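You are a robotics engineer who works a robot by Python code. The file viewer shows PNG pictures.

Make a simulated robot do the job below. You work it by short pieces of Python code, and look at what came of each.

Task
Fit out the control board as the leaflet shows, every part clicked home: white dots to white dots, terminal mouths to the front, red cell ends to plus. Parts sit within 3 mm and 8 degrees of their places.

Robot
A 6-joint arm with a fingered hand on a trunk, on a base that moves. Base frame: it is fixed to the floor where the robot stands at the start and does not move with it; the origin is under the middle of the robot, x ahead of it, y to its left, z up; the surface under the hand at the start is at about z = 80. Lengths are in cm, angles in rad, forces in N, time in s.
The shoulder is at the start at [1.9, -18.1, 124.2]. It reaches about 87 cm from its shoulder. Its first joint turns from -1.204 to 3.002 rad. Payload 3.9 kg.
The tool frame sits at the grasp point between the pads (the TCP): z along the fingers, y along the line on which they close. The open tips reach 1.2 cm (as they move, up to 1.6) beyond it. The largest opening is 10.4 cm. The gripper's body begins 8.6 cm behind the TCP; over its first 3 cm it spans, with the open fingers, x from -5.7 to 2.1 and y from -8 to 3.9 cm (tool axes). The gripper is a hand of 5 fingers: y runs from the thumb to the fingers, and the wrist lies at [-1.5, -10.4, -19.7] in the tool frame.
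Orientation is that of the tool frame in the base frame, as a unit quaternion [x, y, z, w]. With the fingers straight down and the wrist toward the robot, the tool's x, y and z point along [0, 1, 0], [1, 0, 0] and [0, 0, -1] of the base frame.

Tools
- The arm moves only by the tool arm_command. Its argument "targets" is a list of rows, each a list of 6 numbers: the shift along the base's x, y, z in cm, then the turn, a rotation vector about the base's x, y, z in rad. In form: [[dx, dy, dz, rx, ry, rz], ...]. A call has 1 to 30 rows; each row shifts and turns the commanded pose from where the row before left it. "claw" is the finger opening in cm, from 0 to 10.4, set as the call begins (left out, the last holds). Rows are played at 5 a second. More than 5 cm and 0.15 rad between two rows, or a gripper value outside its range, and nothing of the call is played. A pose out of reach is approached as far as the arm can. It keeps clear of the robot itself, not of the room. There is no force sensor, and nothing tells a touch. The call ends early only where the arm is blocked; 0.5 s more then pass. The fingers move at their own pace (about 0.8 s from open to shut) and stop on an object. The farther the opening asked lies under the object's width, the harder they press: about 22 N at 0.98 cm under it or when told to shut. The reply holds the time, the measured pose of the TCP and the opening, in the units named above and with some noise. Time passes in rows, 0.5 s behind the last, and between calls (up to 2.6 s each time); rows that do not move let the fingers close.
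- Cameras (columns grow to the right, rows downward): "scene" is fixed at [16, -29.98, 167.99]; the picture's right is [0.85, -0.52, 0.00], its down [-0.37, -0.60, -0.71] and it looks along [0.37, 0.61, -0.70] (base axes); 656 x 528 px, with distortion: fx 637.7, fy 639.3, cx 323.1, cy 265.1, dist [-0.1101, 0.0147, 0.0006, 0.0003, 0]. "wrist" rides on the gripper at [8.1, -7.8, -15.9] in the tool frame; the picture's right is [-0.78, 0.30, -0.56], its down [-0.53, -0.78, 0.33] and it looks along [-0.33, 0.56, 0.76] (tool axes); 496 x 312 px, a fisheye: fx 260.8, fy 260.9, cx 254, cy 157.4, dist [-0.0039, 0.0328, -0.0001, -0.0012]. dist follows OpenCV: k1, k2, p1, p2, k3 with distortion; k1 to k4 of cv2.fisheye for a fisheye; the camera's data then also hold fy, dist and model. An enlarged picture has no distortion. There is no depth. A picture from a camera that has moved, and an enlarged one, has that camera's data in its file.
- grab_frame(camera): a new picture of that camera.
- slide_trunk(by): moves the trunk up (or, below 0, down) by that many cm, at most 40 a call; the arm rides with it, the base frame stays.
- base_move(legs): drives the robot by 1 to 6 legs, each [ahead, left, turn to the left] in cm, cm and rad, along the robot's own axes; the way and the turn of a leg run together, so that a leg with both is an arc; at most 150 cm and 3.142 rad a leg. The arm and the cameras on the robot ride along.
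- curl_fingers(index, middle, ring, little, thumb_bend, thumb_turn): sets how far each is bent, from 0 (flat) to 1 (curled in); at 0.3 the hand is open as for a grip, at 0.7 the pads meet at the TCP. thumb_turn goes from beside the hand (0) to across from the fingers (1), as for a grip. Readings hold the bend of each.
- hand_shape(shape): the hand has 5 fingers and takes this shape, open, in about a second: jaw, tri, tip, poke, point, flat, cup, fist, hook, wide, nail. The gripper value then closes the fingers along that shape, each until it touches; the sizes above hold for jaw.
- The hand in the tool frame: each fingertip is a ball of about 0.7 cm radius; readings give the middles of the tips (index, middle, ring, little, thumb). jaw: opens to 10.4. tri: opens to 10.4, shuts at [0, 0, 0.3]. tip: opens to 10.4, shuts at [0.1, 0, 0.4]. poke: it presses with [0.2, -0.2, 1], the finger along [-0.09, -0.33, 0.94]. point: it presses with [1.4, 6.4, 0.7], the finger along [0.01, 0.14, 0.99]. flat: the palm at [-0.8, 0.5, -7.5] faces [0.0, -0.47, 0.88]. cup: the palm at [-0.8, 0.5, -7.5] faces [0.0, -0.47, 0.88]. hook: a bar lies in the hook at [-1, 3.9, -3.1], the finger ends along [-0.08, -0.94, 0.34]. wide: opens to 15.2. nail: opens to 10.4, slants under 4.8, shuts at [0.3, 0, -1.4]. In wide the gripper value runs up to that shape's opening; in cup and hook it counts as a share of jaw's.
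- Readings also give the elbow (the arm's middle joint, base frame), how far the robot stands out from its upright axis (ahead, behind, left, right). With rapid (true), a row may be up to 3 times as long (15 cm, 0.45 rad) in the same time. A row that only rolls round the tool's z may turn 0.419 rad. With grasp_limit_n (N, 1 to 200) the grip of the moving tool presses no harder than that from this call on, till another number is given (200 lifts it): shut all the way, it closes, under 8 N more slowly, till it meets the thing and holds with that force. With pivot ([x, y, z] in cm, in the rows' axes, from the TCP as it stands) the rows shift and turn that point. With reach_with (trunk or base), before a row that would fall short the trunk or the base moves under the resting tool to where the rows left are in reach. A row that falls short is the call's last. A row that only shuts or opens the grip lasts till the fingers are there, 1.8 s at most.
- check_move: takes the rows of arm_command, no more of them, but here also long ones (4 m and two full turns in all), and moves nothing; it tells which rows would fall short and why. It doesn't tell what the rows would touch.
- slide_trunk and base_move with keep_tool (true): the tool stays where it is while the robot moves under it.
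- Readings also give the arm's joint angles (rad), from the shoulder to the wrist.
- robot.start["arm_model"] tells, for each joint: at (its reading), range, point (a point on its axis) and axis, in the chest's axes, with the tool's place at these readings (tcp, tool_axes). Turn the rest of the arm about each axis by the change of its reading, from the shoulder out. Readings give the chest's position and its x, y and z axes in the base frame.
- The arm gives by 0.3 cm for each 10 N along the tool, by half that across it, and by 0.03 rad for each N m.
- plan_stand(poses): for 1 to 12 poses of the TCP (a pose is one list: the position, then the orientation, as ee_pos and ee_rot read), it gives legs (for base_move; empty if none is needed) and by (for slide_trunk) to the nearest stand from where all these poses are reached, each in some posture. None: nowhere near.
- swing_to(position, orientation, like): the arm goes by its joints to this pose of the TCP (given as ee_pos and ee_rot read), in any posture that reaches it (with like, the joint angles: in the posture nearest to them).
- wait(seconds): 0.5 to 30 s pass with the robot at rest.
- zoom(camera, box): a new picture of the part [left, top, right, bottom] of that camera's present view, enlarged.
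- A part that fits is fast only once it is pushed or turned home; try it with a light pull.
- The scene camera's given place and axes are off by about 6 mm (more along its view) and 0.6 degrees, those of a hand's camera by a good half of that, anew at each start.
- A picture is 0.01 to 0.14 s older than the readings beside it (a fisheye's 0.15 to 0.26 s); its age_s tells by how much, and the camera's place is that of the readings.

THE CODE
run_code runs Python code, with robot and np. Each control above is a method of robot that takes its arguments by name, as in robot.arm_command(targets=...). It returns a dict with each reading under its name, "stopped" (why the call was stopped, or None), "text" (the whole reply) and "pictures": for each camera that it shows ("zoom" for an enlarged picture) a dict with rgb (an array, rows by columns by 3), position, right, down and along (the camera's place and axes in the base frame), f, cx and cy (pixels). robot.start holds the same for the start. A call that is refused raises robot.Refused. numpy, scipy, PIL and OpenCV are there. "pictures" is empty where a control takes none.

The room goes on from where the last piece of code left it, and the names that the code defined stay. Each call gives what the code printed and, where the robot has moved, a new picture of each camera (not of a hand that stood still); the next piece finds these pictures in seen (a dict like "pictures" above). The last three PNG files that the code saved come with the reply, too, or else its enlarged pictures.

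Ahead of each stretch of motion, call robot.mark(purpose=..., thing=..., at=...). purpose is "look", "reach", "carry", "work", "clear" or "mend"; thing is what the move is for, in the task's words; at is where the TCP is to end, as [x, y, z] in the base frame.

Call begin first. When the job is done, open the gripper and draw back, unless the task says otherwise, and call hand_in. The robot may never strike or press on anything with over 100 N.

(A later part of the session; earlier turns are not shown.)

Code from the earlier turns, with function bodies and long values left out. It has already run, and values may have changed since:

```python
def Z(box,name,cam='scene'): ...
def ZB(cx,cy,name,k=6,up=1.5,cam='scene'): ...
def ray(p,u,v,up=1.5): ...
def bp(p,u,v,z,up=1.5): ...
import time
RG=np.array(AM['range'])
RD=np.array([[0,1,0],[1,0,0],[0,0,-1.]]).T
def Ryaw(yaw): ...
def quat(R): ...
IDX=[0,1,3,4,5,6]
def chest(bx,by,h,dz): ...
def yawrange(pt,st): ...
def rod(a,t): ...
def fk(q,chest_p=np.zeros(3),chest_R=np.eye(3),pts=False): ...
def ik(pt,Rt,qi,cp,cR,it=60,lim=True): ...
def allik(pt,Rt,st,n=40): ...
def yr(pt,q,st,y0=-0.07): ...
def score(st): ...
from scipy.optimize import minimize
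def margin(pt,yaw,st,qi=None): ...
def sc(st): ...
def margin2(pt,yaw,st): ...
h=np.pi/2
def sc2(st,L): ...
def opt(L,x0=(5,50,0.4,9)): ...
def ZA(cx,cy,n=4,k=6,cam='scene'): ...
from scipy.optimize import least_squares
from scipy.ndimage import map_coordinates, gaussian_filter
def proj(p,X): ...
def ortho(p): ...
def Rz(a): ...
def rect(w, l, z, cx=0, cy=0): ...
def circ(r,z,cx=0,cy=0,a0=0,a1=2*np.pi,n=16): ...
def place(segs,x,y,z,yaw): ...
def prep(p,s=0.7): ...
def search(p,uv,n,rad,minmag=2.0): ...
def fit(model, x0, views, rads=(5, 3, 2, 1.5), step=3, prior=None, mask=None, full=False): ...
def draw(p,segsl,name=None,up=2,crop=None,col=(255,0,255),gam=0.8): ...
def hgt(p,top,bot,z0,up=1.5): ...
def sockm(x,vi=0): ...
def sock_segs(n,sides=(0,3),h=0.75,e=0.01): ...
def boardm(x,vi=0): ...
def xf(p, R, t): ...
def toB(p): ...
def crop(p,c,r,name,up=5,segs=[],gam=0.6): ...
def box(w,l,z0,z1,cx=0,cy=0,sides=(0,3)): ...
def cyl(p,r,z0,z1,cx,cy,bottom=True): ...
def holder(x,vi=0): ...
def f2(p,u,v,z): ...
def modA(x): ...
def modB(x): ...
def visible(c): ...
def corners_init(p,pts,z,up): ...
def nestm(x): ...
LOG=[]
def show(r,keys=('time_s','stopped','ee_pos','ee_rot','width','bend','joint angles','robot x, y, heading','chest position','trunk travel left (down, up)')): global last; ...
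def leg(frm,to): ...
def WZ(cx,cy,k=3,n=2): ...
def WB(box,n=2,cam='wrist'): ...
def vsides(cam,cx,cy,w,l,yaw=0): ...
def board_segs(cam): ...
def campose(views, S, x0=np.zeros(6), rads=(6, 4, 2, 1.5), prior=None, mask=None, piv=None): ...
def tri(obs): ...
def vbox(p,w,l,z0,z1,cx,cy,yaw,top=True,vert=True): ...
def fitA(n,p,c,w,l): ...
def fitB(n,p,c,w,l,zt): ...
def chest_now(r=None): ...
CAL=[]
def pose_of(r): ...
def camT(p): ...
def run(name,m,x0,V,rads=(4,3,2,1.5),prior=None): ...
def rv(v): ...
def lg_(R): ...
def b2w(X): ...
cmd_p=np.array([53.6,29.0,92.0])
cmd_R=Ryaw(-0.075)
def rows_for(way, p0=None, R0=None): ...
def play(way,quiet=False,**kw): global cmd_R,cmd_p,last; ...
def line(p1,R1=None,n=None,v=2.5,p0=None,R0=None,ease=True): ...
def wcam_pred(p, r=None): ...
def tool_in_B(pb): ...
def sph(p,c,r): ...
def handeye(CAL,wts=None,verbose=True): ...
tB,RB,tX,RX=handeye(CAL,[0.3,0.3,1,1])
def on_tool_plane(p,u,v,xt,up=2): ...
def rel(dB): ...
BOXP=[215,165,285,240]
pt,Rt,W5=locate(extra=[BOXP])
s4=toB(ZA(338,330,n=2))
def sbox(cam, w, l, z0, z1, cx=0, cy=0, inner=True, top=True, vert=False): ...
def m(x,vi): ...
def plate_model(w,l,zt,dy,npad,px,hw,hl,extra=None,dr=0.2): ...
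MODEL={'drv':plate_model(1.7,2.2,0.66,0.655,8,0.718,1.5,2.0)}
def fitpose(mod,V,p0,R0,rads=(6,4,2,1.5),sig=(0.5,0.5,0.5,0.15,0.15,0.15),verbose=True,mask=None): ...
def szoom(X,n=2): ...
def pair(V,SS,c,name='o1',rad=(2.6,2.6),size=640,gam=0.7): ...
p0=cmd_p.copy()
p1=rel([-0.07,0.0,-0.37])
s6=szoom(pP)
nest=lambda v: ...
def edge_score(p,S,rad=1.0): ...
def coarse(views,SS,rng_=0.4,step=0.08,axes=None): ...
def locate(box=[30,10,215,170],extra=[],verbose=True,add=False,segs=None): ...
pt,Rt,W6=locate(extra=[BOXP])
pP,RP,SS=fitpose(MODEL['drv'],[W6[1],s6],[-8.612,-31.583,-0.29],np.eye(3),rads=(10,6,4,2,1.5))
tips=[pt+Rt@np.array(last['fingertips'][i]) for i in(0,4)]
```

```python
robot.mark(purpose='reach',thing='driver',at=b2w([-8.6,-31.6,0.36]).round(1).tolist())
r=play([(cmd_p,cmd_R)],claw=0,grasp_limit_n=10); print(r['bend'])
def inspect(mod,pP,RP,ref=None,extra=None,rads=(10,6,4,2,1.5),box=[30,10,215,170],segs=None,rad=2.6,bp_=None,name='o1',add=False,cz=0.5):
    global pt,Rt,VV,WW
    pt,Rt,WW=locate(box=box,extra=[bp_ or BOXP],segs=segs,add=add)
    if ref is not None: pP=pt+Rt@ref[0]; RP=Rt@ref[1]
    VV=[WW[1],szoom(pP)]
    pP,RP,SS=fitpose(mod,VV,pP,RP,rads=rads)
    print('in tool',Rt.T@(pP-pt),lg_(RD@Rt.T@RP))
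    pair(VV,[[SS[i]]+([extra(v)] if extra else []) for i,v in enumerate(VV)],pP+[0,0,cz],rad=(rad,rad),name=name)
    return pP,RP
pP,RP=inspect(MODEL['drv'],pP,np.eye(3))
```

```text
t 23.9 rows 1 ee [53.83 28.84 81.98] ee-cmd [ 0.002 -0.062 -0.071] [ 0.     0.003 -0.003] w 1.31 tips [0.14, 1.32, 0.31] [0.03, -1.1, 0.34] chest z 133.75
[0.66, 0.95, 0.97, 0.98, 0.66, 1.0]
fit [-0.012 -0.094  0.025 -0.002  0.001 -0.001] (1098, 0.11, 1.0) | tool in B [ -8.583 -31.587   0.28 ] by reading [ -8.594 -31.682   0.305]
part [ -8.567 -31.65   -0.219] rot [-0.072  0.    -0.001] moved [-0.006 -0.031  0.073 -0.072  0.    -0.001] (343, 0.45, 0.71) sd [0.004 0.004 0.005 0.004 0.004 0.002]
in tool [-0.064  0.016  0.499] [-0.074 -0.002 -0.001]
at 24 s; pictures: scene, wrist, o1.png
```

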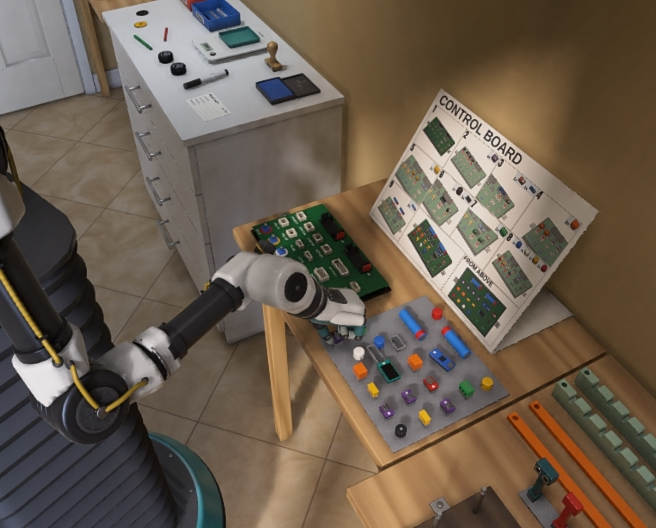

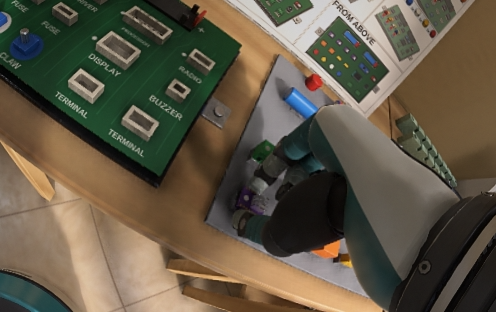

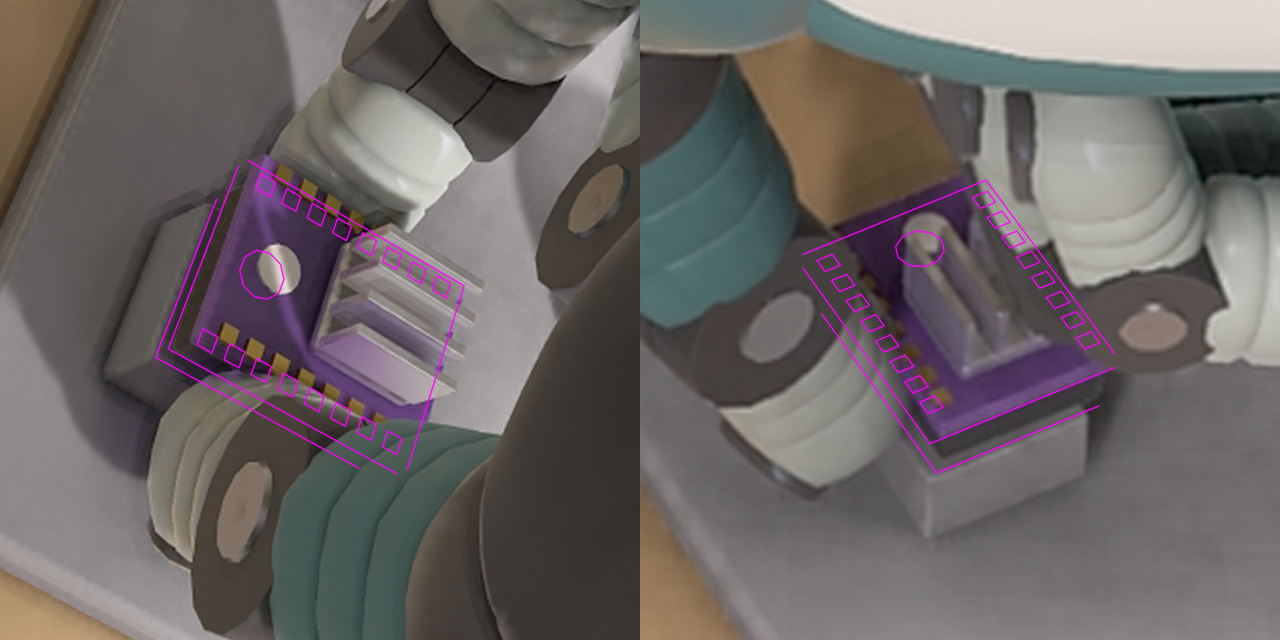

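```python
CH={'purple':(0.4,-1,0.6),'red':(1,-0.5,-0.5),'blue':(-0.8,-0.2,1),'teal':(-1,0.55,0.45),'orange':(1,-0.3,-0.7),'yellow':(0.55,0.45,-1),'green':(-0.6,1,-0.4),'white':(.33,.33,.33),'black':(-.33,-.33,-.33)}
def chan(p,c,s):
    k='_c%s%.1f'%(c,s)
    if k not in p: p[k]=gaussian_filter(p['rgb'].astype(np.float32)@np.array(CH[c],np.float32),s)
    return p[k]
def E(segs,ref,sign=1,wt=1.0): return [(np.array(s),np.array(ref,float),sign,wt) for s in segs]
def samples(mod,v,p,R,step=3):
    L_=mod(R.T@(v['position']-p)); sc=v['f']/((p-v['position'])@v['along'])
    X=[];T=[];Rf=[];Sg=[];Wt=[]
    for s,ref,sg,wt in L_:
        a,b=proj(v,s@R.T+p); l=np.linalg.norm(b-a); m=max(1,int((l-4)/step))
        for t in (np.linspace(2.5/l,1-2.5/l,m) if m>1 else [0.5]):
            X.append(s[0]*(1-t)+s[1]*t); T.append(s[1]-s[0]); Rf.append(ref); Sg.append(sg); Wt.append(wt)
    X,T,Rf,Sg,Wt=map(np.array,(X,T,Rf,Sg,Wt))
    uv=proj(v,X@R.T+p); tg=proj(v,(X+T*0.01)@R.T+p)-uv; tg/=np.linalg.norm(tg,axis=1)[:,None]; n=np.c_[tg[:,1],-tg[:,0]]
    n*=(np.sign(np.sum((proj(v,Rf@R.T+p)-uv)*n,1))*Sg)[:,None]   # n points to the high side
    return X,n,Wt,sc
def samp(g,xy): return map_coordinates(g,[xy[...,1],xy[...,0]],order=1,mode='nearest')
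def fitpose2(mod,col,V,p0,R0,rng_=0.4,sig=(0.5,0.5,0.5,0.1,0.05,0.05),verbose=True,piv=(0,0,0.5),thr=4,rots=(0,)):
    p0=np.array(p0,float); piv=np.array(piv,float); D=[samples(mod,v,p0,R0) for v in V]
    def pose(x): R=rv(x[3:])@R0; return p0+R0@piv+x[:3]-R@piv,R
    def score(x,dcm):
        p,R=pose(x); s=0
        for v,(X,n,W,sc) in zip(V,D):
            d=max(1.0,dcm*sc); g=chan(v,col,round(d*0.5,1)); uv=proj(v,X@R.T+p)
            s+=np.sum(W*np.tanh((samp(g,uv+n*d)-samp(g,uv-n*d))/(thr*3)))/np.sum(W)
        return s
    x=np.zeros(6)
    if rng_>0:
        g=np.arange(-rng_,rng_+1e-6,0.1); c=[(score(np.r_[a,b,cc,rr,0,0],0.07),a,b,cc,rr) for a in g for b in g for cc in g for rr in rots]
        c.sort(reverse=True); best=None
        for cand in c[:4]:
            xx=np.r_[cand[1:],0,0]
            for dcm in(0.07,0.035):
                r=minimize(lambda y:-score(y,dcm)+0.01*np.sum((y/np.array(sig))**2),xx,method='Nelder-Mead',options=dict(maxfev=400,initial_simplex=xx+np.r_[np.zeros((1,6)),np.eye(6)*dcm*0.7])); xx=r.x
            if best is None or r.fun<best[0]: best=(r.fun,xx)
        x=best[1]
    for rad in(3,2,1.5):
        p,R=pose(x); obs=[]
        for v,(X,n,W,sc) in zip(V,D):
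            uv=proj(v,X@R.T+p); ts=np.arange(-rad-1,rad+1.01,0.25); g=chan(v,col,0.8)
            pr=samp(g,uv[:,None]+n[:,None]*ts[None,:,None]); d=pr[:,4:]-pr[:,:-4]; tt=ts[2:-2]
            k=np.argmax(d,1); i=np.arange(len(k)); kk=np.clip(k,2,len(tt)-3); a,b,c_=d[i,kk-2],d[i,kk],d[i,kk+2]
            off=np.clip(0.5*(a-c_)/np.minimum(a-2*b+c_,-1e-6),-1,1)*0.5
            H,Wd=g.shape; ok=(k==kk)&(b>thr*0.4)&(uv[:,0]>3)&(uv[:,0]<Wd-4)&(uv[:,1]>3)&(uv[:,1]<H-4)
            obs.append((X[ok],(uv+n*(tt[kk]+off)[:,None])[ok],n[ok],(np.sqrt(W*np.minimum(b.clip(0)/thr/1.5,1)))[ok],ok.mean()))
        def res(x,pr=True):
            p,R=pose(x); r=[np.sum((proj(v,X@R.T+p)-q)*n,1)*w for v,(X,q,n,w,_) in zip(V,obs)]
            return np.concatenate(r+([x/np.array(sig)*0.7] if pr else []))
        s=least_squares(res,x,loss='cauchy',f_scale=0.7); x=s.x
    p,R=pose(x); r=res(x,False); sd=np.sqrt(np.diag(np.linalg.inv(s.jac.T@s.jac)))*0.7
    if verbose: print('part',p,'rot',lg_(R),'| seen',[round(float(o[4]),2) for o in obs],'med',round(float(np.median(abs(r))),2),'sd',sd)
    SS=[np.array([e[0] for e in mod(R.T@(v['position']-p))])@R.T+p for v in V]
    return p,R,SS
def plate_model(w,l,zt,dy,npad,px,dr=0.2,extra=None):
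    def f(cam):
        S=E(sbox(cam,w,l,zt-0.16,zt,inner=False),(0,0,zt-0.08))+E(circ(dr,zt+0.04,0,dy,n=10),(0,dy,zt+0.04),-1,2)
        for k in range(npad):
            for s in(-1,1):
                y=(k-(npad-1)/2)*0.254; S+=E(rect(0.15,0.15,zt+0.02,s*px,y),(s*px,y,zt+0.02),-1,0.7)
        if extra: S+=extra(cam)
        return S
    return f
MODEL={'drv':(plate_model(1.7,2.2,0.66,0.655,8,0.718),'purple')}
print('check in nest'); _=fitpose2(*MODEL['drv'],[W5[1],s4],[-8.612,-31.583,-0.29],np.eye(3),rng_=0.1)
t=time.time()
pP,RP,SS=fitpose2(*MODEL['drv'],VV,[-8.56,-31.6,-0.2],np.eye(3)); print(time.time()-t)
print('in tool',Rt.T@(pP-pt),lg_(RD@Rt.T@RP))
pair(VV,[[SS[i]] for i,v in enumerate(VV)],pP+[0,0,.5],rad=(2,2))
```

```text
check in nest
part [ -8.6   -31.577  -0.288] rot [ 0.01  -0.01   0.004] | seen [0.68, 0.75] med 0.19 sd [0.003 0.002 0.004 0.003 0.005 0.002]
part [ -8.517 -31.612  -0.071] rot [ 0.031 -0.001  0.023] | seen [0.46, 0.46] med 0.3 sd [0.005 0.003 0.005 0.003 0.006 0.003]
0.40672755241394043
in tool [-0.025  0.067  0.352] [ 0.029 -0.003  0.023]
at 24 s; pictures: o1.png
```

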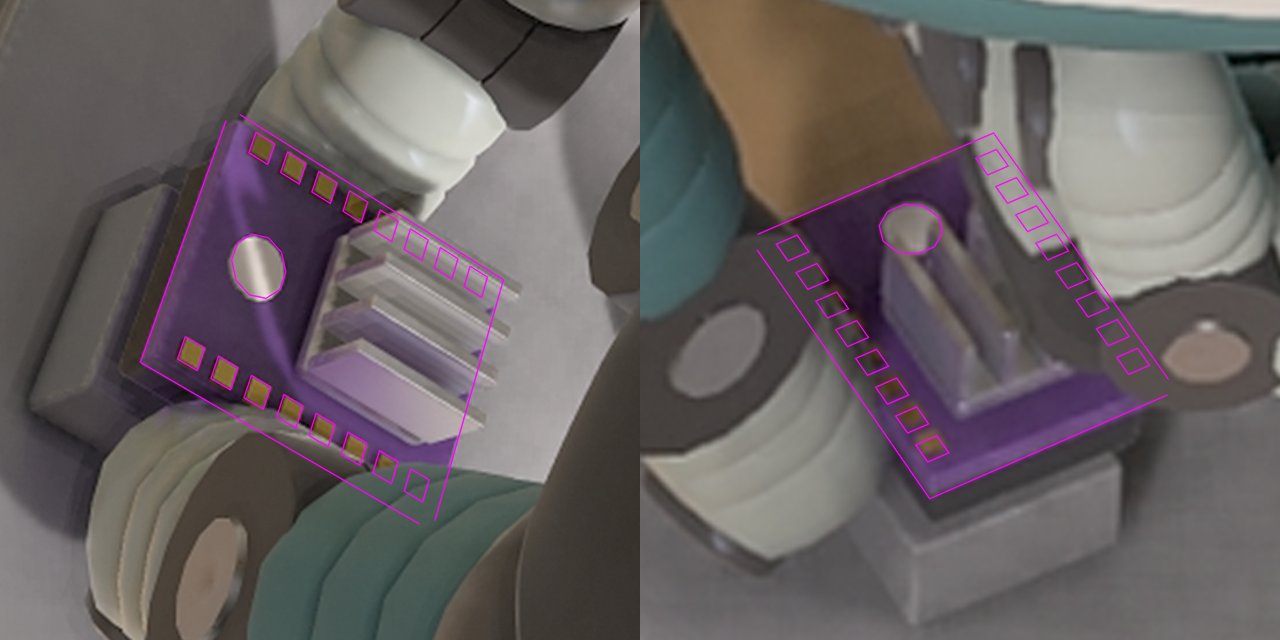

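```python
def inspect(kind,pP,RP,ref=None,extra=None,box=[30,10,215,170],segs=None,rad=2.4,bp_=None,name='o1',add=False,cz=0.5,rng_=0.4,scene=True,**kw):
    global pt,Rt,VV,WW,REF
    pt,Rt,WW=locate(box=box,extra=[bp_ or BOXP],segs=segs,add=add)
    if ref is not None: pP=pt+Rt@ref[0]; RP=Rt@ref[1]
    VV=[WW[1],szoom(pP)]
    pP,RP,SS=fitpose2(*MODEL[kind],VV if scene else VV[:1],pP,RP,rng_=rng_,**kw)
    if not scene: SS=SS+[np.array([e[0] for e in MODEL[kind][0](RP.T@(VV[1]['position']-pP))])@RP.T+pP]
    REF=(Rt.T@(pP-pt),Rt.T@RP)
    print('in tool',REF[0],lg_(RD@REF[1]))
    pair(VV,[[SS[i]]+([extra(v)] if extra else []) for i,v in enumerate(VV)],pP+[0,0,cz],rad=(rad,rad),name=name,size=560)
    return pP,RP
def hold(n=1): return [(cmd_p,cmd_R)]*n
robot.mark(purpose='mend',thing='driver',at=b2w([-8.6,-31.6,0.52]).round(1).tolist())
p1=rel([-0.03,0,0.22])
r=play(hold(2)+[(p1,cmd_R),(p1,cmd_R)],claw=2.2)
pt,Rt,WW=locate()
r=play(hold(1),claw=0,grasp_limit_n=10); print(r['bend'])
pP,RP=inspect('drv',[-8.6,-31.6,-0.2],np.eye(3))
```

```text
t 26.0 rows 4 ee [53.92 28.86 82.13] ee-cmd [ 0.122 -0.044 -0.141] [ 0.     0.003 -0.003] w 2.27 tips [0.04, 1.79, 0.45] [0.07, -1.93, 0.36] chest z 133.75
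fit [ 0.034 -0.032 -0.069 -0.002  0.001 -0.001] (1108, 0.11, 1.0) | tool in B [ -8.54  -31.623   0.524] by reading [ -8.506 -31.655   0.455]
t 27.0 rows 1 ee [53.94 28.87 82.13] ee-cmd [ 0.142 -0.034 -0.141] [ 0.     0.003 -0.003] w 1.56 tips [0.11, 1.3, 0.38] [-0.13, -1.36, 0.16] chest z 133.75
[0.65, 0.94, 0.97, 0.98, 0.64, 1.0]
fit [ 0.063 -0.082 -0.052 -0.002  0.001 -0.001] (1110, 0.1, 1.0) | tool in B [ -8.55  -31.561   0.507] by reading [ -8.487 -31.643   0.455]
part [ -8.566 -31.543  -0.244] rot [ 0.016 -0.008  0.025] | seen [0.45, 0.47] med 0.25 sd [0.005 0.003 0.005 0.003 0.007 0.003]
in tool [ 0.018 -0.014  0.751] [ 0.014 -0.01   0.025]
at 27 s; pictures: scene, wrist, o1.png
```

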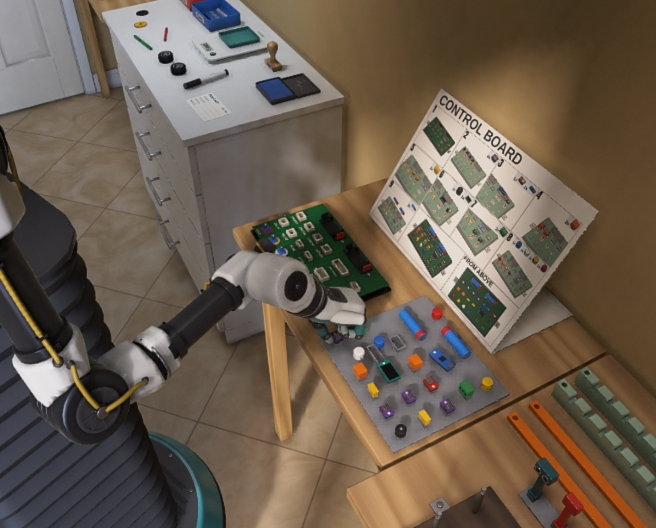

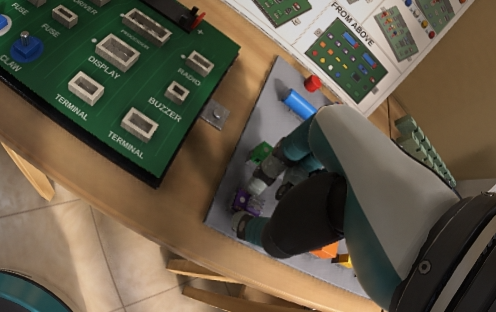

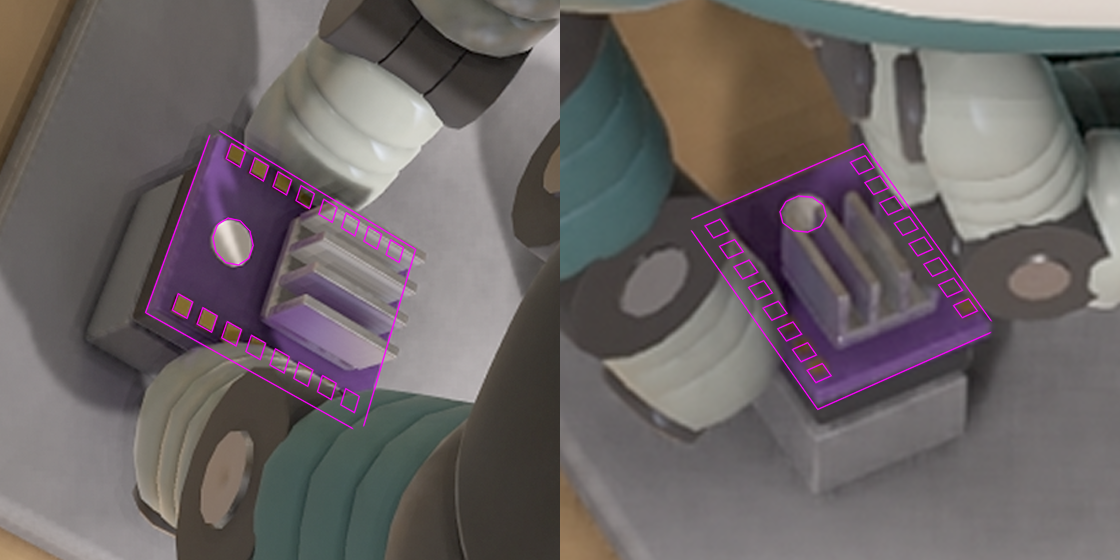

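```python
def sm(t): t=np.clip(t,0,1); return t*t*(3-2*t)
def arc(p1,R1=None,top=None,lift=1.3,drop=0.8,vmax=4.2,nl=2,nd=2,settle=1,p0=None,R0=None,via=None):
    # straight up out of the place, over at height top, straight down at the end
    p0=(cmd_p if p0 is None else np.array(p0,float)).copy(); R0=cmd_R if R0 is None else R0; R1=R0 if R1 is None else R1; p1=np.array(p1,float)
    w=lg_(R1@R0.T) if via is None else np.array(via,float)
    n=int(np.ceil(max(np.linalg.norm((p1-p0)[:2])*1.35/vmax,np.linalg.norm(w)*1.35/0.145,3)))
    way=[]
    for i in range(1,nl+1): way.append((p0+[0,0,lift*(i/nl)**1.3],R0))
    z0=p0[2]+(lift if nl else 0); z1=p1[2]+(drop if nd else 0); top=max(top,z0,z1)
    for i in range(1,n+1):
        t=i/n; s=0.3*t+0.7*sm(t)
        up=1-(1-min(1,i/min(3,n/2)))**2; dn=1-(1-min(1,(n-i)/min(3,n/2)))**2
        z=z0+(top-z0)*up if i<=n/2 else z1+(top-z1)*dn
        way.append((np.r_[p0[:2]+(p1-p0)[:2]*s,z],rv(w*s)@R0))
    for i in range(1,nd+1): way.append((p1+[0,0,drop*(1-i/nd)**1.6],R1))
    return way+[(p1,R1)]*settle
def tool_for(pPart,RPart=np.eye(3),ref=None):
    ref=ref or REF; Rt=RPart@ref[1].T; return np.array(pPart,float)-Rt@ref[0],Rt
def chk(way):
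    rows,_,_=rows_for(way); r=robot.check_move(targets=rows); print(r['text'][:400])
tB,RB,tX,RX=handeye(CAL,[0.3,0.3,1,1,1,1]); YB=float(np.arctan2(RB[1,0],RB[0,0]))
ptg,Rtg=tool_for([0,0,0.75+1.25]); print(ptg,lg_(Rtg@RD.T))
way=arc(b2w(ptg),RB@Rtg,top=tB[2]+4.2); chk(way); print(len(way))
robot.mark(purpose='carry',thing='driver',at=b2w(ptg-[0,0,1.25]).round(1).tolist())
r=play(way)
BOXB=[150,120,320,290]
sock=lambda n:(lambda v:np.array(sock_segs(n,())))
pP,RP=inspect('drv',None,None,ref=REF,box=BOXB,extra=sock('drv1'),rad=3,cz=-0.3)
_=draw(WW[0],[board_segs(WW[0]['position'])],'o2',up=1.6)
```

```text
[64.806 59.776 81.699 -0.077  0.     0.    -0.206 -0.041  0.304 -0.002  0.    -0.001]
[[ 0.043  0.01  -0.019  0.     0.    -0.   ]
 [ 0.066  0.    -0.025  0.     0.    -0.   ]
 [-0.051  0.021  0.021 -0.001 -0.001  0.001]
 [-0.031 -0.009  0.032  0.    -0.001 -0.   ]
 [ 0.038 -0.052 -0.018 -0.    -0.002  0.   ]
 [ 0.01   0.037 -0.022  0.001  0.002  0.   ]]
[ 0.021 -0.007  2.751] [-0.014  0.01  -0.025]
would fall short: row 9, 10, 11, 12, 13 (row 9: the arm would meet the robot's body; short by 2.1 cm and 0.0 rad; another posture of the arm reaches the last pose; with reach_with the robot looks for a place from which the rows are in reach)
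fingertips at the last pose, as now bent (base frame): [[66.1, 59.7, 84.0], [64.5, 58.9, 89.5], [64.0, 57.4, 90.3], [63.7, 56.2, 90.9], [63.4, 59.9, 84.3]]
16
t 29.9 rows 16 ee [60.65 48.12 86.07] ee-cmd [ -4.177 -11.646   1.62 ] [ 0.009 -0.006  0.017] w 1.39 tips [0.11, 1.3, 0.38] [-0.03, -1.41, 0.29] chest z 133.84
fit [-0.178  0.087  0.071  0.    -0.003  0.   ] (1021, 0.17, 0.97) | tool in B [ -3.073 -12.027   4.301] by reading [ -3.25  -11.939   4.373]
part [ -3.138 -12.025   3.613] rot [0.014 0.054 0.001] | seen [0.38, 0.49] med 0.3 sd [0.004 0.003 0.006 0.003 0.005 0.002]
in tool [ 0.004 -0.061  0.689] [0.019 0.047 0.009]
at 30 s; pictures: scene, wrist, o1.png, o2.png
```

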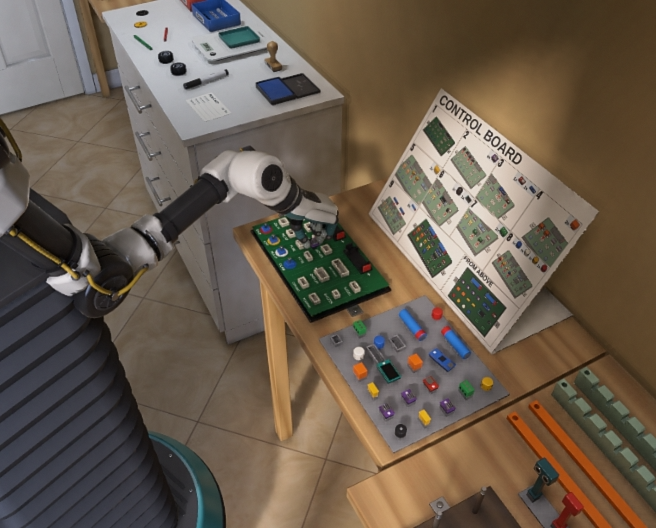

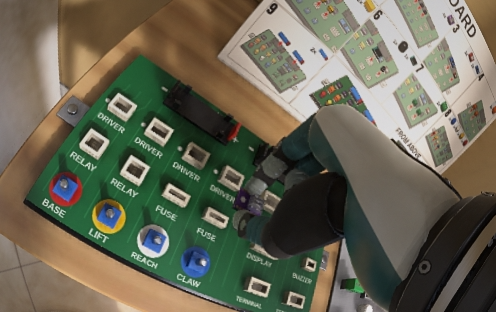

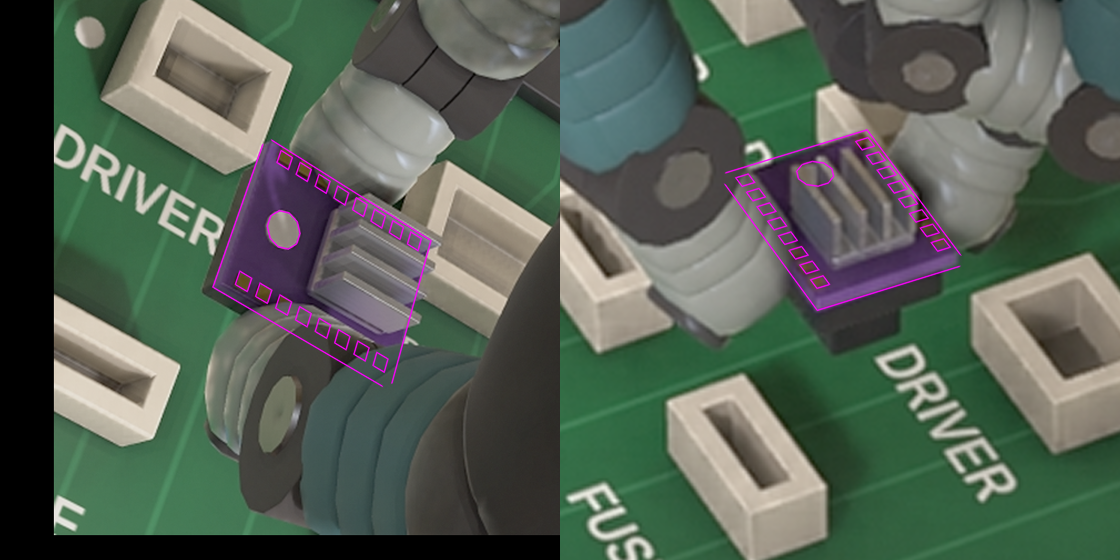

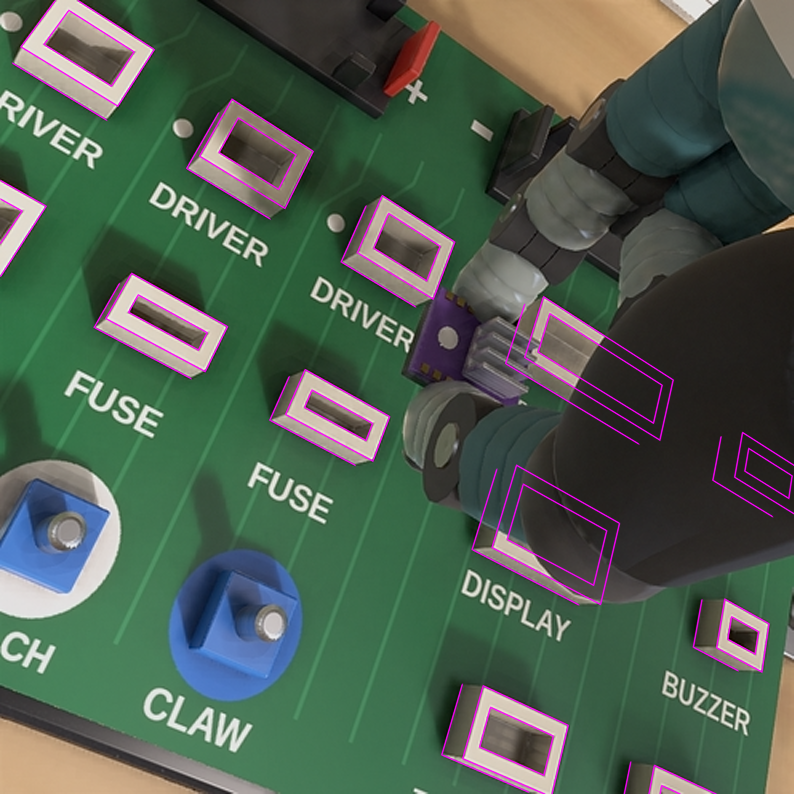

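```python
print(last['text'])
def probe(pB,yaw=0,short=True,frm=None):
    e,R=pose_of(last)
    pw=b2w(pB); Rw=Ryaw(YB+yaw)
    r=robot.check_move(targets=[np.r_[pw-e,lg_(Rw@R.T)].tolist()])
    return r
r=probe([0,0,2.7]); print(r)
c,Rc=chest_now()
for pB in [(0,-11.4,2.7),(0,-7.6,2.7),(0,-7.6,1.5),(0,-3.8,2.7),(0,-3.8,1.5),(0,0,2.7),(0,0,1.5),(-4,-11.4,3.5),(-4,-7.6,3.5),(-4,-7.6,2),(-4,-3.8,2),(-4,0,2),(-8,-17.4,3.5),(-8,-17.4,2),(-8,-22,3.5),(4.1,-6.2,3),(-4,-17,3)]:
    q,e=ik(b2w(pB),Ryaw(YB),last['joint angles'],c,Rc,lim=False)
    el=Rc.T@(fk(q,c,Rc,True)[2][3]-c)
    print(pB,q[:2].round(2),'elbow in chest',el.round(1),probe(pB)['text'].split('\n')[0][:150])
```

```text
time_s: 29.9
ee_pos: [60.65, 48.12, 86.07]
ee_rot: [0.736, 0.676, -0.003, 0.0]
width: 1.39
shape: tip
bend: [0.65, 1.0, 1.0, 1.0, 0.65, 1.0]
fingertips: [[0.11, 1.3, 0.38], [-0.85, -0.15, -5.86], [-2.52, -0.5, -6.68], [-3.68, -0.61, -7.09], [-0.03, -1.41, 0.29]]
joint angles: [0.293, -0.166, 0.0, 1.4, -0.45, -1.119, 0.482]
elbow: [19.77, 42.45, 103.57]
out of reach, approached as far as the arm can: row 9 (row 9: the arm would meet the robot's body; short by 1.9 cm and 0.0 rad)
joints allow a turn about the tool's z of: [0.0, -2.094]
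trunk travel left (down, up): [-44.1, 1.6]
robot x, y, heading: [3.45, 50.29, 0.318]
stands out: [58.1, 29.3, 28.6, 29.6]
chest position: [0.53, 49.22, 133.84]
chest axes: [[0.9489, 0.3157, -0.002], [-0.3157, 0.9489, 0.0016], [0.0024, -0.0009, 1.0]]
{'stopped': None, 'text': "would fall short: row 1 (row 1: the arm would meet the robot's body; short by 12.5 cm and 0.0 rad; another posture of the arm reaches the last pose; with reach_with the robot looks for a place from which the rows are in reach)\nfingertips at the last pose, as now bent (base frame): [[66.1, 59.7, 83.9], [64.5, 58.9, 90.1], [64.2, 57.3, 90.9], [63.9, 56.1, 91.4], [63.4, 59.9, 84.0]]", 'would fall short': "row 1 (row 1: the arm would meet the robot's body; short by 12.5 cm and 0.0 rad; another posture of the arm reaches the last pose; with reach_with the robot looks for a place from which the rows are in reach)", 'fingertips at the last pose, as now bent (base frame)': [[66.1, 59.7, 83.9], [64.5, 58.9, 90.1], [64.2, 57.3, 90.9], [63.9, 56.1, 91.4], [63.4, 59.9, 84.0]], 'pictures': {}}
(0, -11.4, 2.7) [ 0.39 -0.12] elbow in chest [ 19.2 -13.9 -29.1] every row is in reach
(0, -7.6, 2.7) [ 0.44 -0.18] elbow in chest [ 20.6 -11.9 -27.9] would fall short: row 1 (row 1: the arm would meet the robot's body; short by 5.3 cm and 0.0 rad; another posture of the arm reaches the last pose; wi
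(0, -7.6, 1.5) [ 0.45 -0.18] elbow in chest [ 20.7 -12.  -27.9] would fall short: row 1 (row 1: the arm would meet the robot's body; short by 5.6 cm and 0.0 rad; another posture of the arm reaches the last pose; wi
(0, -3.8, 2.7) [ 0.51 -0.24] elbow in chest [ 22.1 -10.1 -26.5] would fall short: row 1 (row 1: the arm would meet the robot's body; short by 8.8 cm and 0.0 rad; another posture of the arm reaches the last pose; wi
(0, -3.8, 1.5) [ 0.51 -0.23] elbow in chest [ 22.3 -10.3 -26.5] would fall short: row 1 (row 1: the arm would meet the robot's body; short by 9.1 cm and 0.0 rad; another posture of the arm reaches the last pose; wi
(0, 0, 2.7) [ 0.58 -0.28] elbow in chest [ 23.9  -8.6 -24.8] would fall short: row 1 (row 1: the arm would meet the robot's body; short by 12.5 cm and 0.0 rad; another posture of the arm reaches the last pose; w
(0, 0, 1.5) [ 0.59 -0.27] elbow in chest [ 24.1  -8.8 -24.7] would fall short: row 1 (row 1: the arm would meet the robot's body; short by 12.7 cm and 0.0 rad; another posture of the arm reaches the last pose; w
(-4, -11.4, 3.5) [ 0.27 -0.17] elbow in chest [ 15.6 -12.1 -30.4] would fall short: row 1 (row 1: the arm would meet the robot's body; short by 1.2 cm and 0.017 rad; the last pose is in reach with the trunk moved by 
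(-4, -7.6, 3.5) [ 0.32 -0.24] elbow in chest [ 16.9  -9.9 -29.4] would fall short: row 1 (row 1: the arm would meet the robot's body; short by 4.5 cm and 0.017 rad; no clear posture reaches the last pose from here; 
(-4, -7.6, 2) [ 0.32 -0.23] elbow in chest [ 16.9 -10.2 -29.5] would fall short: row 1 (row 1: the arm would meet the robot's body; short by 5.0 cm and 0.017 rad; no clear posture reaches the last pose from here; 
(-4, -3.8, 2) [ 0.38 -0.29] elbow in chest [ 18.4  -8.4 -28.2] would fall short: row 1 (row 1: the arm would meet the robot's body; short by 8.5 cm and 0.0 rad; another posture of the arm reaches the last pose; wi
(-4, 0, 2) [ 0.44 -0.34] elbow in chest [ 20.   -6.9 -26.8] would fall short: row 1 (row 1: the arm would meet the robot's body; short by 12.2 cm and 0.0 rad; another posture of the arm reaches the last pose; w
(-8, -17.4, 3.5) [ 0.09 -0.1 ] elbow in chest [ 10.  -14.7 -32.4] would fall short: row 1 (row 1: the arm would meet the robot's body; short by 1.0 cm and 0.0 rad; the last pose is in reach with the trunk moved by -1
(-8, -17.4, 2) [ 0.09 -0.09] elbow in chest [  9.8 -14.8 -32.4] would fall short: row 1 (row 1: the arm would meet the robot's body; short by 1.3 cm and 0.0 rad; the last pose is in reach with the trunk moved by -1
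(-8, -22, 3.5) [0.04 0.03] elbow in chest [  8.2 -18.9 -32.8] every row is in reach
(4.1, -6.2, 3) [ 0.61 -0.15] elbow in chest [ 25.2 -12.7 -24.9] every row is in reach
(-4, -17, 3) [ 0.21 -0.05] elbow in chest [ 13.6 -16.1 -31.6] every row is in reach
at 30 s; pictures: scene, wrist
```

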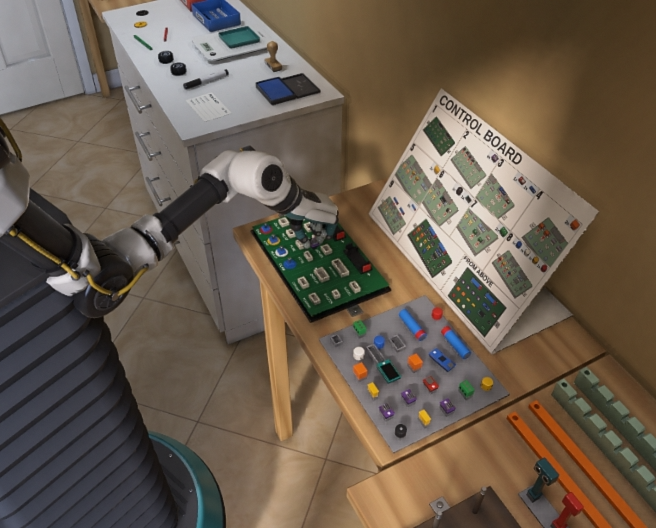

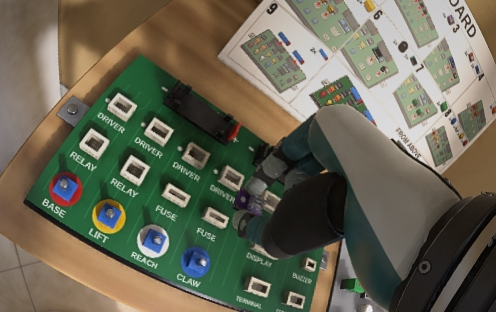

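```python
c,Rc=chest_now()
def probe_q(q):
    p,R=fk(np.array(q,float),c,Rc); e,Rm=pose_of(last)
    mid,Rmid=fk(np.r_[q[0],0.15,q[2:]],c,Rc)
    rows=[np.r_[mid-e,lg_(Rmid@Rm.T)].tolist(),np.r_[p-mid,lg_(R@Rmid.T)].tolist()]
    return robot.check_move(targets=rows).get('would fall short')
t=time.time(); BND=[]
for j1,j4 in [(-0.3,2.0),(-0.1,1.9),(0.1,1.7),(0.2,1.6),(0.3,1.4),(0.45,1.2),(0.6,1.0),(0.75,0.8),(0.9,0.6)]:
    lo,hi=-0.4,0.15; msg=None
    for k in range(6):
        m_=(lo+hi)/2; s=probe_q([j1,m_,0,j4,-0.4,-1.1,0.5])
        if s: lo=m_; msg=s
        else: hi=m_
    BND.append((j1,hi)); print(j1,j4,round(hi,3),msg and msg[:90])
print(time.time()-t)
```

```text
-0.3 2.0 0.15 row 1, 2 (row 1: the arm would meet the robot's body; short by 16.4 cm and 0.175 rad; anot
-0.1 1.9 0.021 row 2 (row 2: the arm would meet the robot's body; short by 0.6 cm and 0.017 rad; the last
0.1 1.7 -0.073 row 2 (row 2: the arm would meet the robot's body; short by 0.5 cm and 0.017 rad; the last
0.2 1.6 -0.159 row 2 (row 2: the arm would meet the robot's body; short by 0.5 cm and 0.017 rad; no clear
0.3 1.4 -0.159 row 2 (row 2: the arm would meet the robot's body; short by 0.8 cm and 0.017 rad; the last
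0.45 1.2 -0.202 row 2 (row 2: the arm would meet the robot's body; short by 1.1 cm and 0.017 rad; no clear
0.6 1.0 -0.254 row 2 (row 2: the arm would meet the robot's body; short by 1.1 cm and 0.017 rad; no clear
0.75 0.8 -0.288 row 2 (row 2: the arm would meet the robot's body; short by 0.6 cm and 0.0 rad; no clear p
0.9 0.6 -0.331 row 2 (row 2: the arm would meet the robot's body; short by 1.3 cm and 0.017 rad; no clear
7.0338122844696045
at 30 s; pictures: scene, wrist
```

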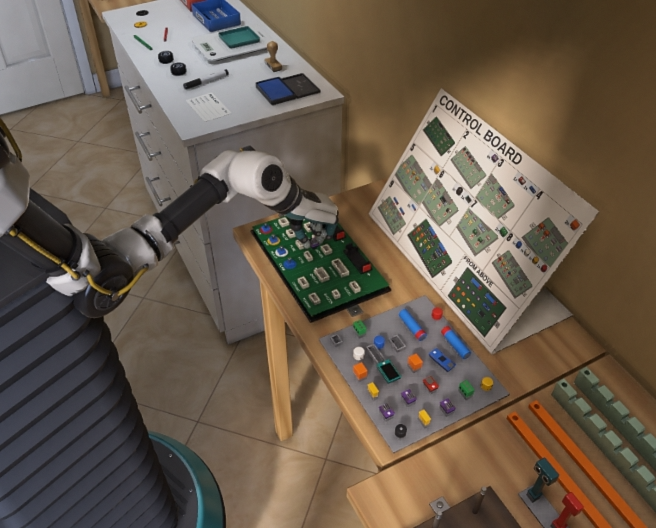

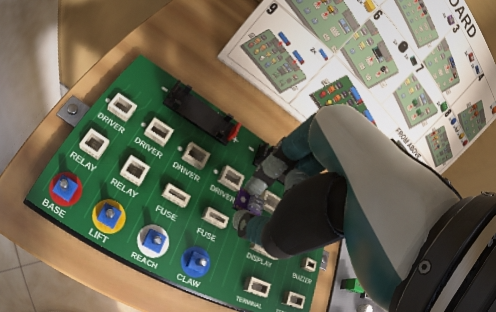

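```python
def chest(bx,by,h,dz):
    a=np.clip((9.5-dz)/9.5,-0.2,1.5); Rh=Rz(h)
    return np.array([bx,by,0])+Rh@np.array([-3.05+0.7*a,-0.2,124.28+dz]), Rh@rv([-0.002,0.002+0.0325*a,0])
def j2min(j1): return np.interp(j1,[-0.8,-0.3,-0.1,0.1,0.2,0.3,0.45,0.6,0.75,0.9,1.2],[0.45,0.17,0.03,-0.07,-0.125,-0.155,-0.2,-0.25,-0.285,-0.33,-0.4])
def margin3(pB,yaw,st):
    c,Rc=chest(*st); pt=b2w(pB)
    q=np.array([0.0,0.2,0,1.7,0.0,-1.1,0.3+st[2]])
    if abs(yaw)>0.8: q,e=ik(pt,Ryaw(YB+yaw/2),q,c,Rc,25,lim=False)
    q,e=ik(pt,Ryaw(YB+yaw),q,c,Rc,25,lim=False)
    if e>1e-3: return -e,-e,q
    p,R,P,A=fk(q,c,Rc,True)
    J=np.r_[np.cross(A[IDX],p-P[IDX]).T/30,A[IDX].T]
    sv=np.linalg.svd(J,compute_uv=False)[-1]
    return min(np.min((q-RG[:,0])[IDX]),np.min((RG[:,1]-q)[IDX]),q[1]-j2min(q[0])),sv,q
def sc3(st,L):
    o=1
    for pB,y in L:
        m,sv,q=margin3(pB,y,st); o=min(o,m*3,sv)
    return o
def opt3(L,x0=(3.5,50,0.4,9),fixdz=False,fev=250):
    def st_(v): return (v[0]*10,min(v[1]*10,50.3),v[2],9.5 if fixdz else min(v[3]*10,10))
    v0=np.array([x0[0]/10,x0[1]/10,x0[2],x0[3]/10])
    r=minimize(lambda v:-sc3(st_(v),L)+max(0,v[3]-1)+max(0,v[1]-5.03),v0,method='Nelder-Mead',options=dict(maxfev=fev,initial_simplex=v0+np.r_[np.zeros((1,4)),np.diag([0.4,-0.4,0.12,-0.4])]))
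    return np.round(st_(r.x),2),round(-r.fun,3)
def pp(a,b,ya=0,yb=0,za=0.5,zb=1.5): return [((a[0],a[1],za),ya),((a[0],a[1],za+2.5),ya),((b[0],b[1],zb),yb),((b[0],b[1],zb+2),yb)]
PL={'dA':pp((0,0),(0,0),za=1.5),'dC':pp((-8.6,-48.3),(0,-3.8),-h,h),'dC1':pp((-8.6,-48.3),(0,0),-h,h),'dB':pp((-4.1,-47.7),(0,-7.6)),'dB2':pp((-4.1,-47.7),(0,-3.8)),'dD':pp((.4,-52.1),(0,-11.4)),'dD3':pp((.4,-52.1),(0,-7.6)),
'radio':pp((.4,-47.3),(0,-22.8),-h,h),'proc':pp((4.8,-44.1),(0,-17.1),0.2,0),'rA':pp((-8.6,-39.9),(-4,0),za=1,zb=2),'rB':pp((.4,-42.6),(-4,-3.8),za=1,zb=2),
'fA':pp((-8.6,-44.1),(-4,-7.6),za=1,zb=2),'fB':pp((-4.1,-52.2),(-4,-11.4),za=1,zb=2),'buz':pp((-8.6,-52.4),(-4,-22.8),za=1,zb=2),'disp':pp((-4.3,-41.9),(-4,-17.1)),
'tA':pp((-4.1,-31.7),(-8,-17.4),za=1,zb=2),'tB':pp((4.9,-50.9),(-8,-22),za=1,zb=2)}
for st in [(3.45,50.29,0.318,9.5),(3.45,50.29,0.40,9.5),(3.45,50.29,0.48,9.5),(1,48,0.45,9.5)]:
    print(st,{k:round(float(sc3(st,v)),2) for k,v in PL.items()})
for grp in [['dA','dC','dB','dD'],['dC1','dB2','dD3'],['dA','dC','dB','dD','radio','proc'],['rA','rB'],['rA','rB','fA','fB'],['dA','dC','dB','dD','radio','proc','rA','rB','fA','fB'],['fA','fB','buz','disp','tA','tB']]:
    L=[x for k in grp for x in PL[k]]
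    print(grp,opt3(L,(2,48,0.45,9)),opt3(L,(0,35,0.7,9)))
```

```text
(3.45, 50.29, 0.318, 9.5) {'dA': -0.17, 'dC': -0.01, 'dC1': -0.12, 'dB': 0.02, 'dB2': -0.09, 'dD': 0.16, 'dD3': 0.02, 'radio': 0.18, 'proc': 0.25, 'rA': -0.49, 'rB': -0.4, 'fA': -0.27, 'fB': -0.11, 'buz': 0.18, 'disp': 0.2, 'tA': -0.12, 'tB': 0.17}
(3.45, 50.29, 0.4, 9.5) {'dA': -0.02, 'dC': 0.15, 'dC1': 0.05, 'dB': 0.2, 'dB2': 0.07, 'dD': 0.22, 'dD3': 0.2, 'radio': 0.22, 'proc': 0.25, 'rA': -0.32, 'rB': -0.22, 'fA': -0.08, 'fB': 0.09, 'buz': 0.07, 'disp': 0.32, 'tA': 0.06, 'tB': 0.22}
(3.45, 50.29, 0.48, 9.5) {'dA': 0.15, 'dC': 0.21, 'dC1': 0.16, 'dB': 0.15, 'dB2': 0.15, 'dD': 0.17, 'dD3': 0.17, 'radio': 0.24, 'proc': 0.23, 'rA': -0.15, 'rB': -0.04, 'fA': 0.1, 'fB': 0.08, 'buz': -0.1, 'disp': 0.24, 'tA': 0.24, 'tB': 0.2}
(1, 48, 0.45, 9.5) {'dA': 0.21, 'dC': -0.06, 'dC1': -0.24, 'dB': 0.25, 'dB2': 0.25, 'dD': 0.22, 'dD3': 0.22, 'radio': 0.17, 'proc': 0.24, 'rA': -0.09, 'rB': -0.01, 'fA': 0.1, 'fB': 0.18, 'buz': 0.09, 'disp': 0.33, 'tA': 0.22, 'tB': 0.21}
['dA', 'dC', 'dB', 'dD'] (array([ 2.74, 50.3 ,  0.47,  9.42]), np.float64(0.173)) (array([ 3.7 , 41.37,  0.58, 10.  ]), np.float64(0.174))
['dC1', 'dB2', 'dD3'] (array([ 4.22, 47.84,  0.5 , 10.  ]), np.float64(0.16)) (array([ 4.33, 35.24,  0.71, 10.  ]), np.float64(0.087))
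['dA', 'dC', 'dB', 'dD', 'radio', 'proc'] (array([ 2.74, 50.3 ,  0.47,  9.42]), np.float64(0.173)) (array([ 3.7 , 41.37,  0.58, 10.  ]), np.float64(0.174))
['rA', 'rB'] (array([-1.54, 46.21,  0.55, 10.  ]), np.float64(0.277)) (array([ 2.35, 35.04,  0.75, 10.  ]), np.float64(0.259))
['rA', 'rB', 'fA', 'fB'] (array([-8.23, 50.3 ,  0.33, -1.64]), np.float64(0.247)) (array([ 1.74, 33.18,  0.67, 10.  ]), np.float64(0.146))
['dA', 'dC', 'dB', 'dD', 'radio', 'proc', 'rA', 'rB', 'fA', 'fB'] (array([ 1.01, 47.45,  0.54, 10.  ]), np.float64(0.096)) (array([ 2.66, 35.78,  0.66, 10.  ]), np.float64(0.072))
['fA', 'fB', 'buz', 'disp', 'tA', 'tB'] (array([-4.22, 38.89,  0.49,  8.08]), np.float64(0.239)) (array([-3.16, 38.08,  0.53,  9.95]), np.float64(0.234))
at 30 s; pictures: none, as the robot has not moved
```

```python
def resync():
    global cmd_p,cmd_R
    cmd_p,cmd_R=pose_of(last)
def chk(way):
    rows,_,_=rows_for(way); r=robot.check_move(targets=rows); s=r.get('would fall short')
    if s: raise RuntimeError(s)
def go(way,**kw):
    chk(way); r=play(way,**kw)
    if 'out of reach' in r['text']: print('SHORT',[l for l in r['text'].split('\n') if 'out of reach' in l]); resync()
    return r
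robot.mark(purpose='carry',thing='driver',at=b2w([0,0,1.45]).round(1).tolist())
r=robot.base_move(legs=[[0,0,0.165]]); show(r); resync()
print(robot.check_move(targets=[[0,0,0,0,0,0]])['text'],cmd_p+cmd_R@np.array(r['fingertips'][0]))
ptg,Rtg=tool_for([0,0,0.75+1.15]); print(ptg,lg_(Rtg@RD.T))
way=arc(b2w(ptg),RB@Rtg,top=cmd_p[2],nl=0,nd=2,drop=0.6,settle=2); print(len(way))
r=go(way)
pP,RP=inspect('drv',None,None,ref=REF,box=BOXB,extra=sock('drv1'),rad=3,cz=-0.3)
_=draw(WW[0],[board_segs(WW[0]['position'])],'o2',up=1.6)
```

```text
{'time_s': 31.1, 'stopped': None, 'ee_pos': [60.16, 57.64, 86.12], 'ee_rot': [0.68, 0.734, -0.006, 0.0], 'width': 1.38, 'bend': [0.65, 1.0, 1.0, 1.0, 0.65, 1.0], 'joint angles': [0.293, -0.166, 0.0, 1.398, -0.456, -1.122, 0.492], 'robot x, y, heading': [3.08, 50.35, 0.49], 'chest position': [0.88, 48.74, 133.79], 'trunk travel left (down, up)': [-44.1, 1.6]}
every row is in reach
fingertips at the last pose, as now bent (base frame): [[61.5, 57.8, 85.7], [60.1, 56.8, 91.9], [60.0, 55.2, 92.7], [59.9, 54.0, 93.2], [58.8, 57.5, 85.8]] [61.445 57.845 85.728]
[0.028 0.008 2.591] [-0.019 -0.047 -0.009]
7
t 32.6 rows 7 ee [64.99 59.78 84.07] ee-cmd [ 0.155 -0.001 -0.22 ] [ 0.002 -0.     0.003] w 1.38 tips [0.11, 1.3, 0.38] [-0.03, -1.41, 0.29] chest z 133.79
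fit [-0.081  0.049 -0.032 -0.001 -0.001  0.001] (588, 0.26, 0.85) | tool in B [ 0.264 -0.031  2.403] by reading [0.183 0.019 2.371]
part [ 0.34  -0.055  1.682] rot [-0.003 -0.062  0.033] | seen [0.4, 0.42] med 0.21 sd [0.004 0.003 0.006 0.003 0.004 0.002]
in tool [-0.012  0.043  0.724] [ 0.014 -0.016  0.04 ]
at 33 s; pictures: scene, wrist, o1.png, o2.png
```

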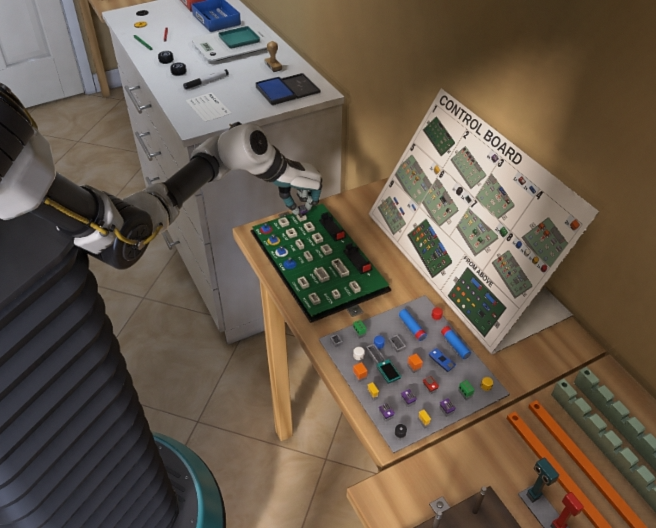

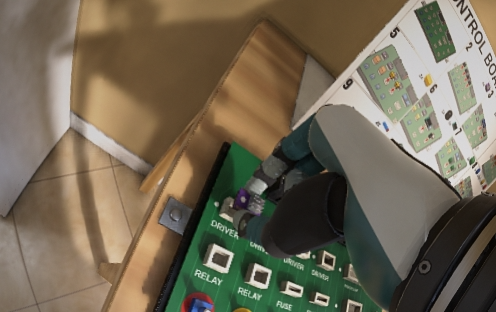

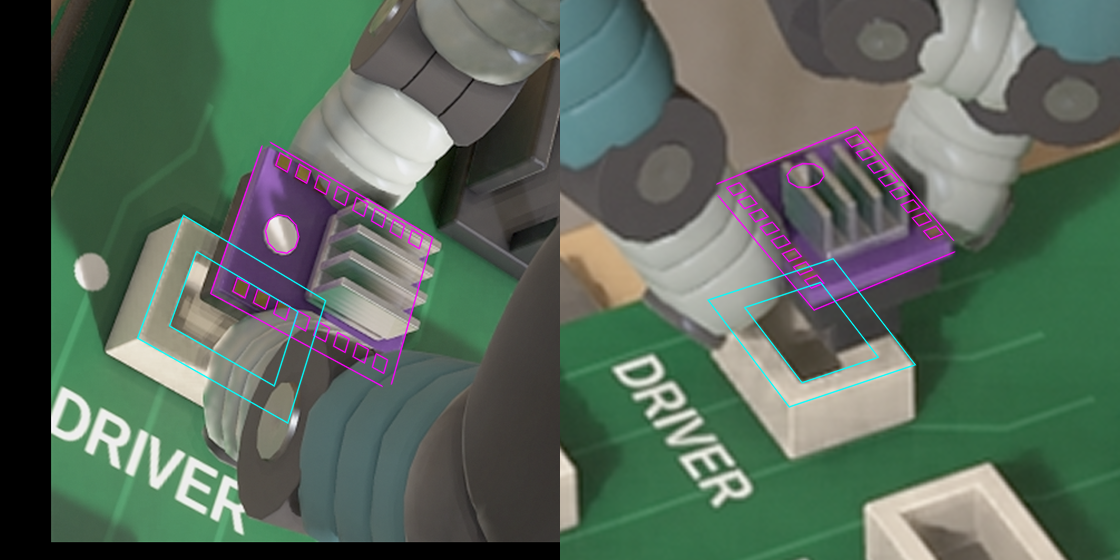

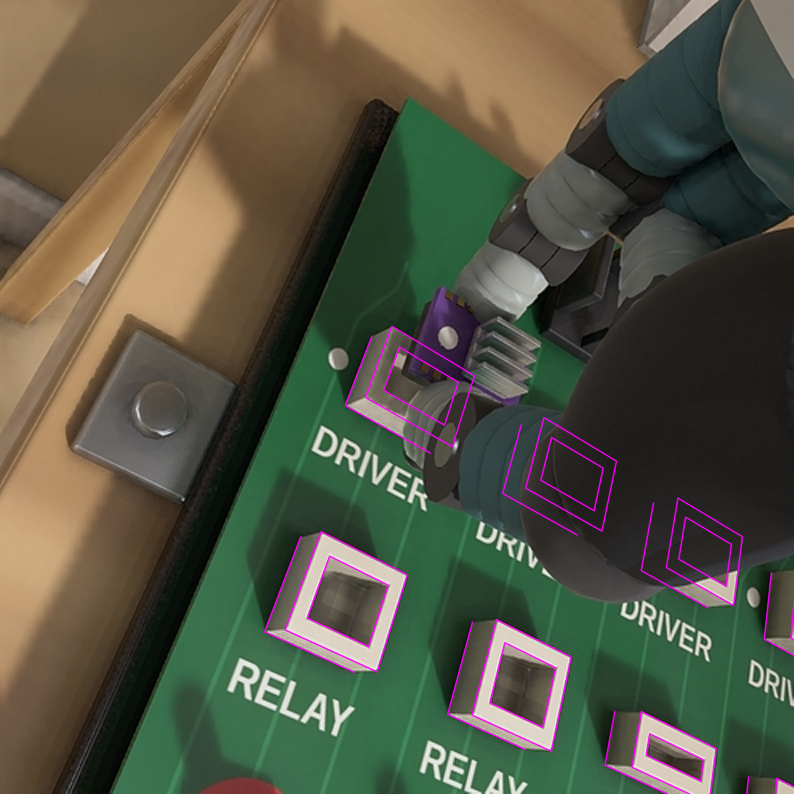

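```python
s_=VV[1]; cam=RP.T@(s_['position']-pP)
def plugm(x,vi=0): return np.array(sbox(cam,x[0],x[1],-x[2],-x[2]+0.25,top=False,vert=True)+sbox(cam,1.5,2.0,0,0.3,top=False))@RP.T+pP
_=crop(s_,pP,55,'o1',up=9,segs=[plugm([0.8,1.3,0.6]),np.array(sock_segs('drv1',()))],gam=0.45)
_=crop(s_,pP,55,'o2',up=9,segs=[],gam=0.45)
```

```text
at 33 s; pictures: o1.png, o2.png
```

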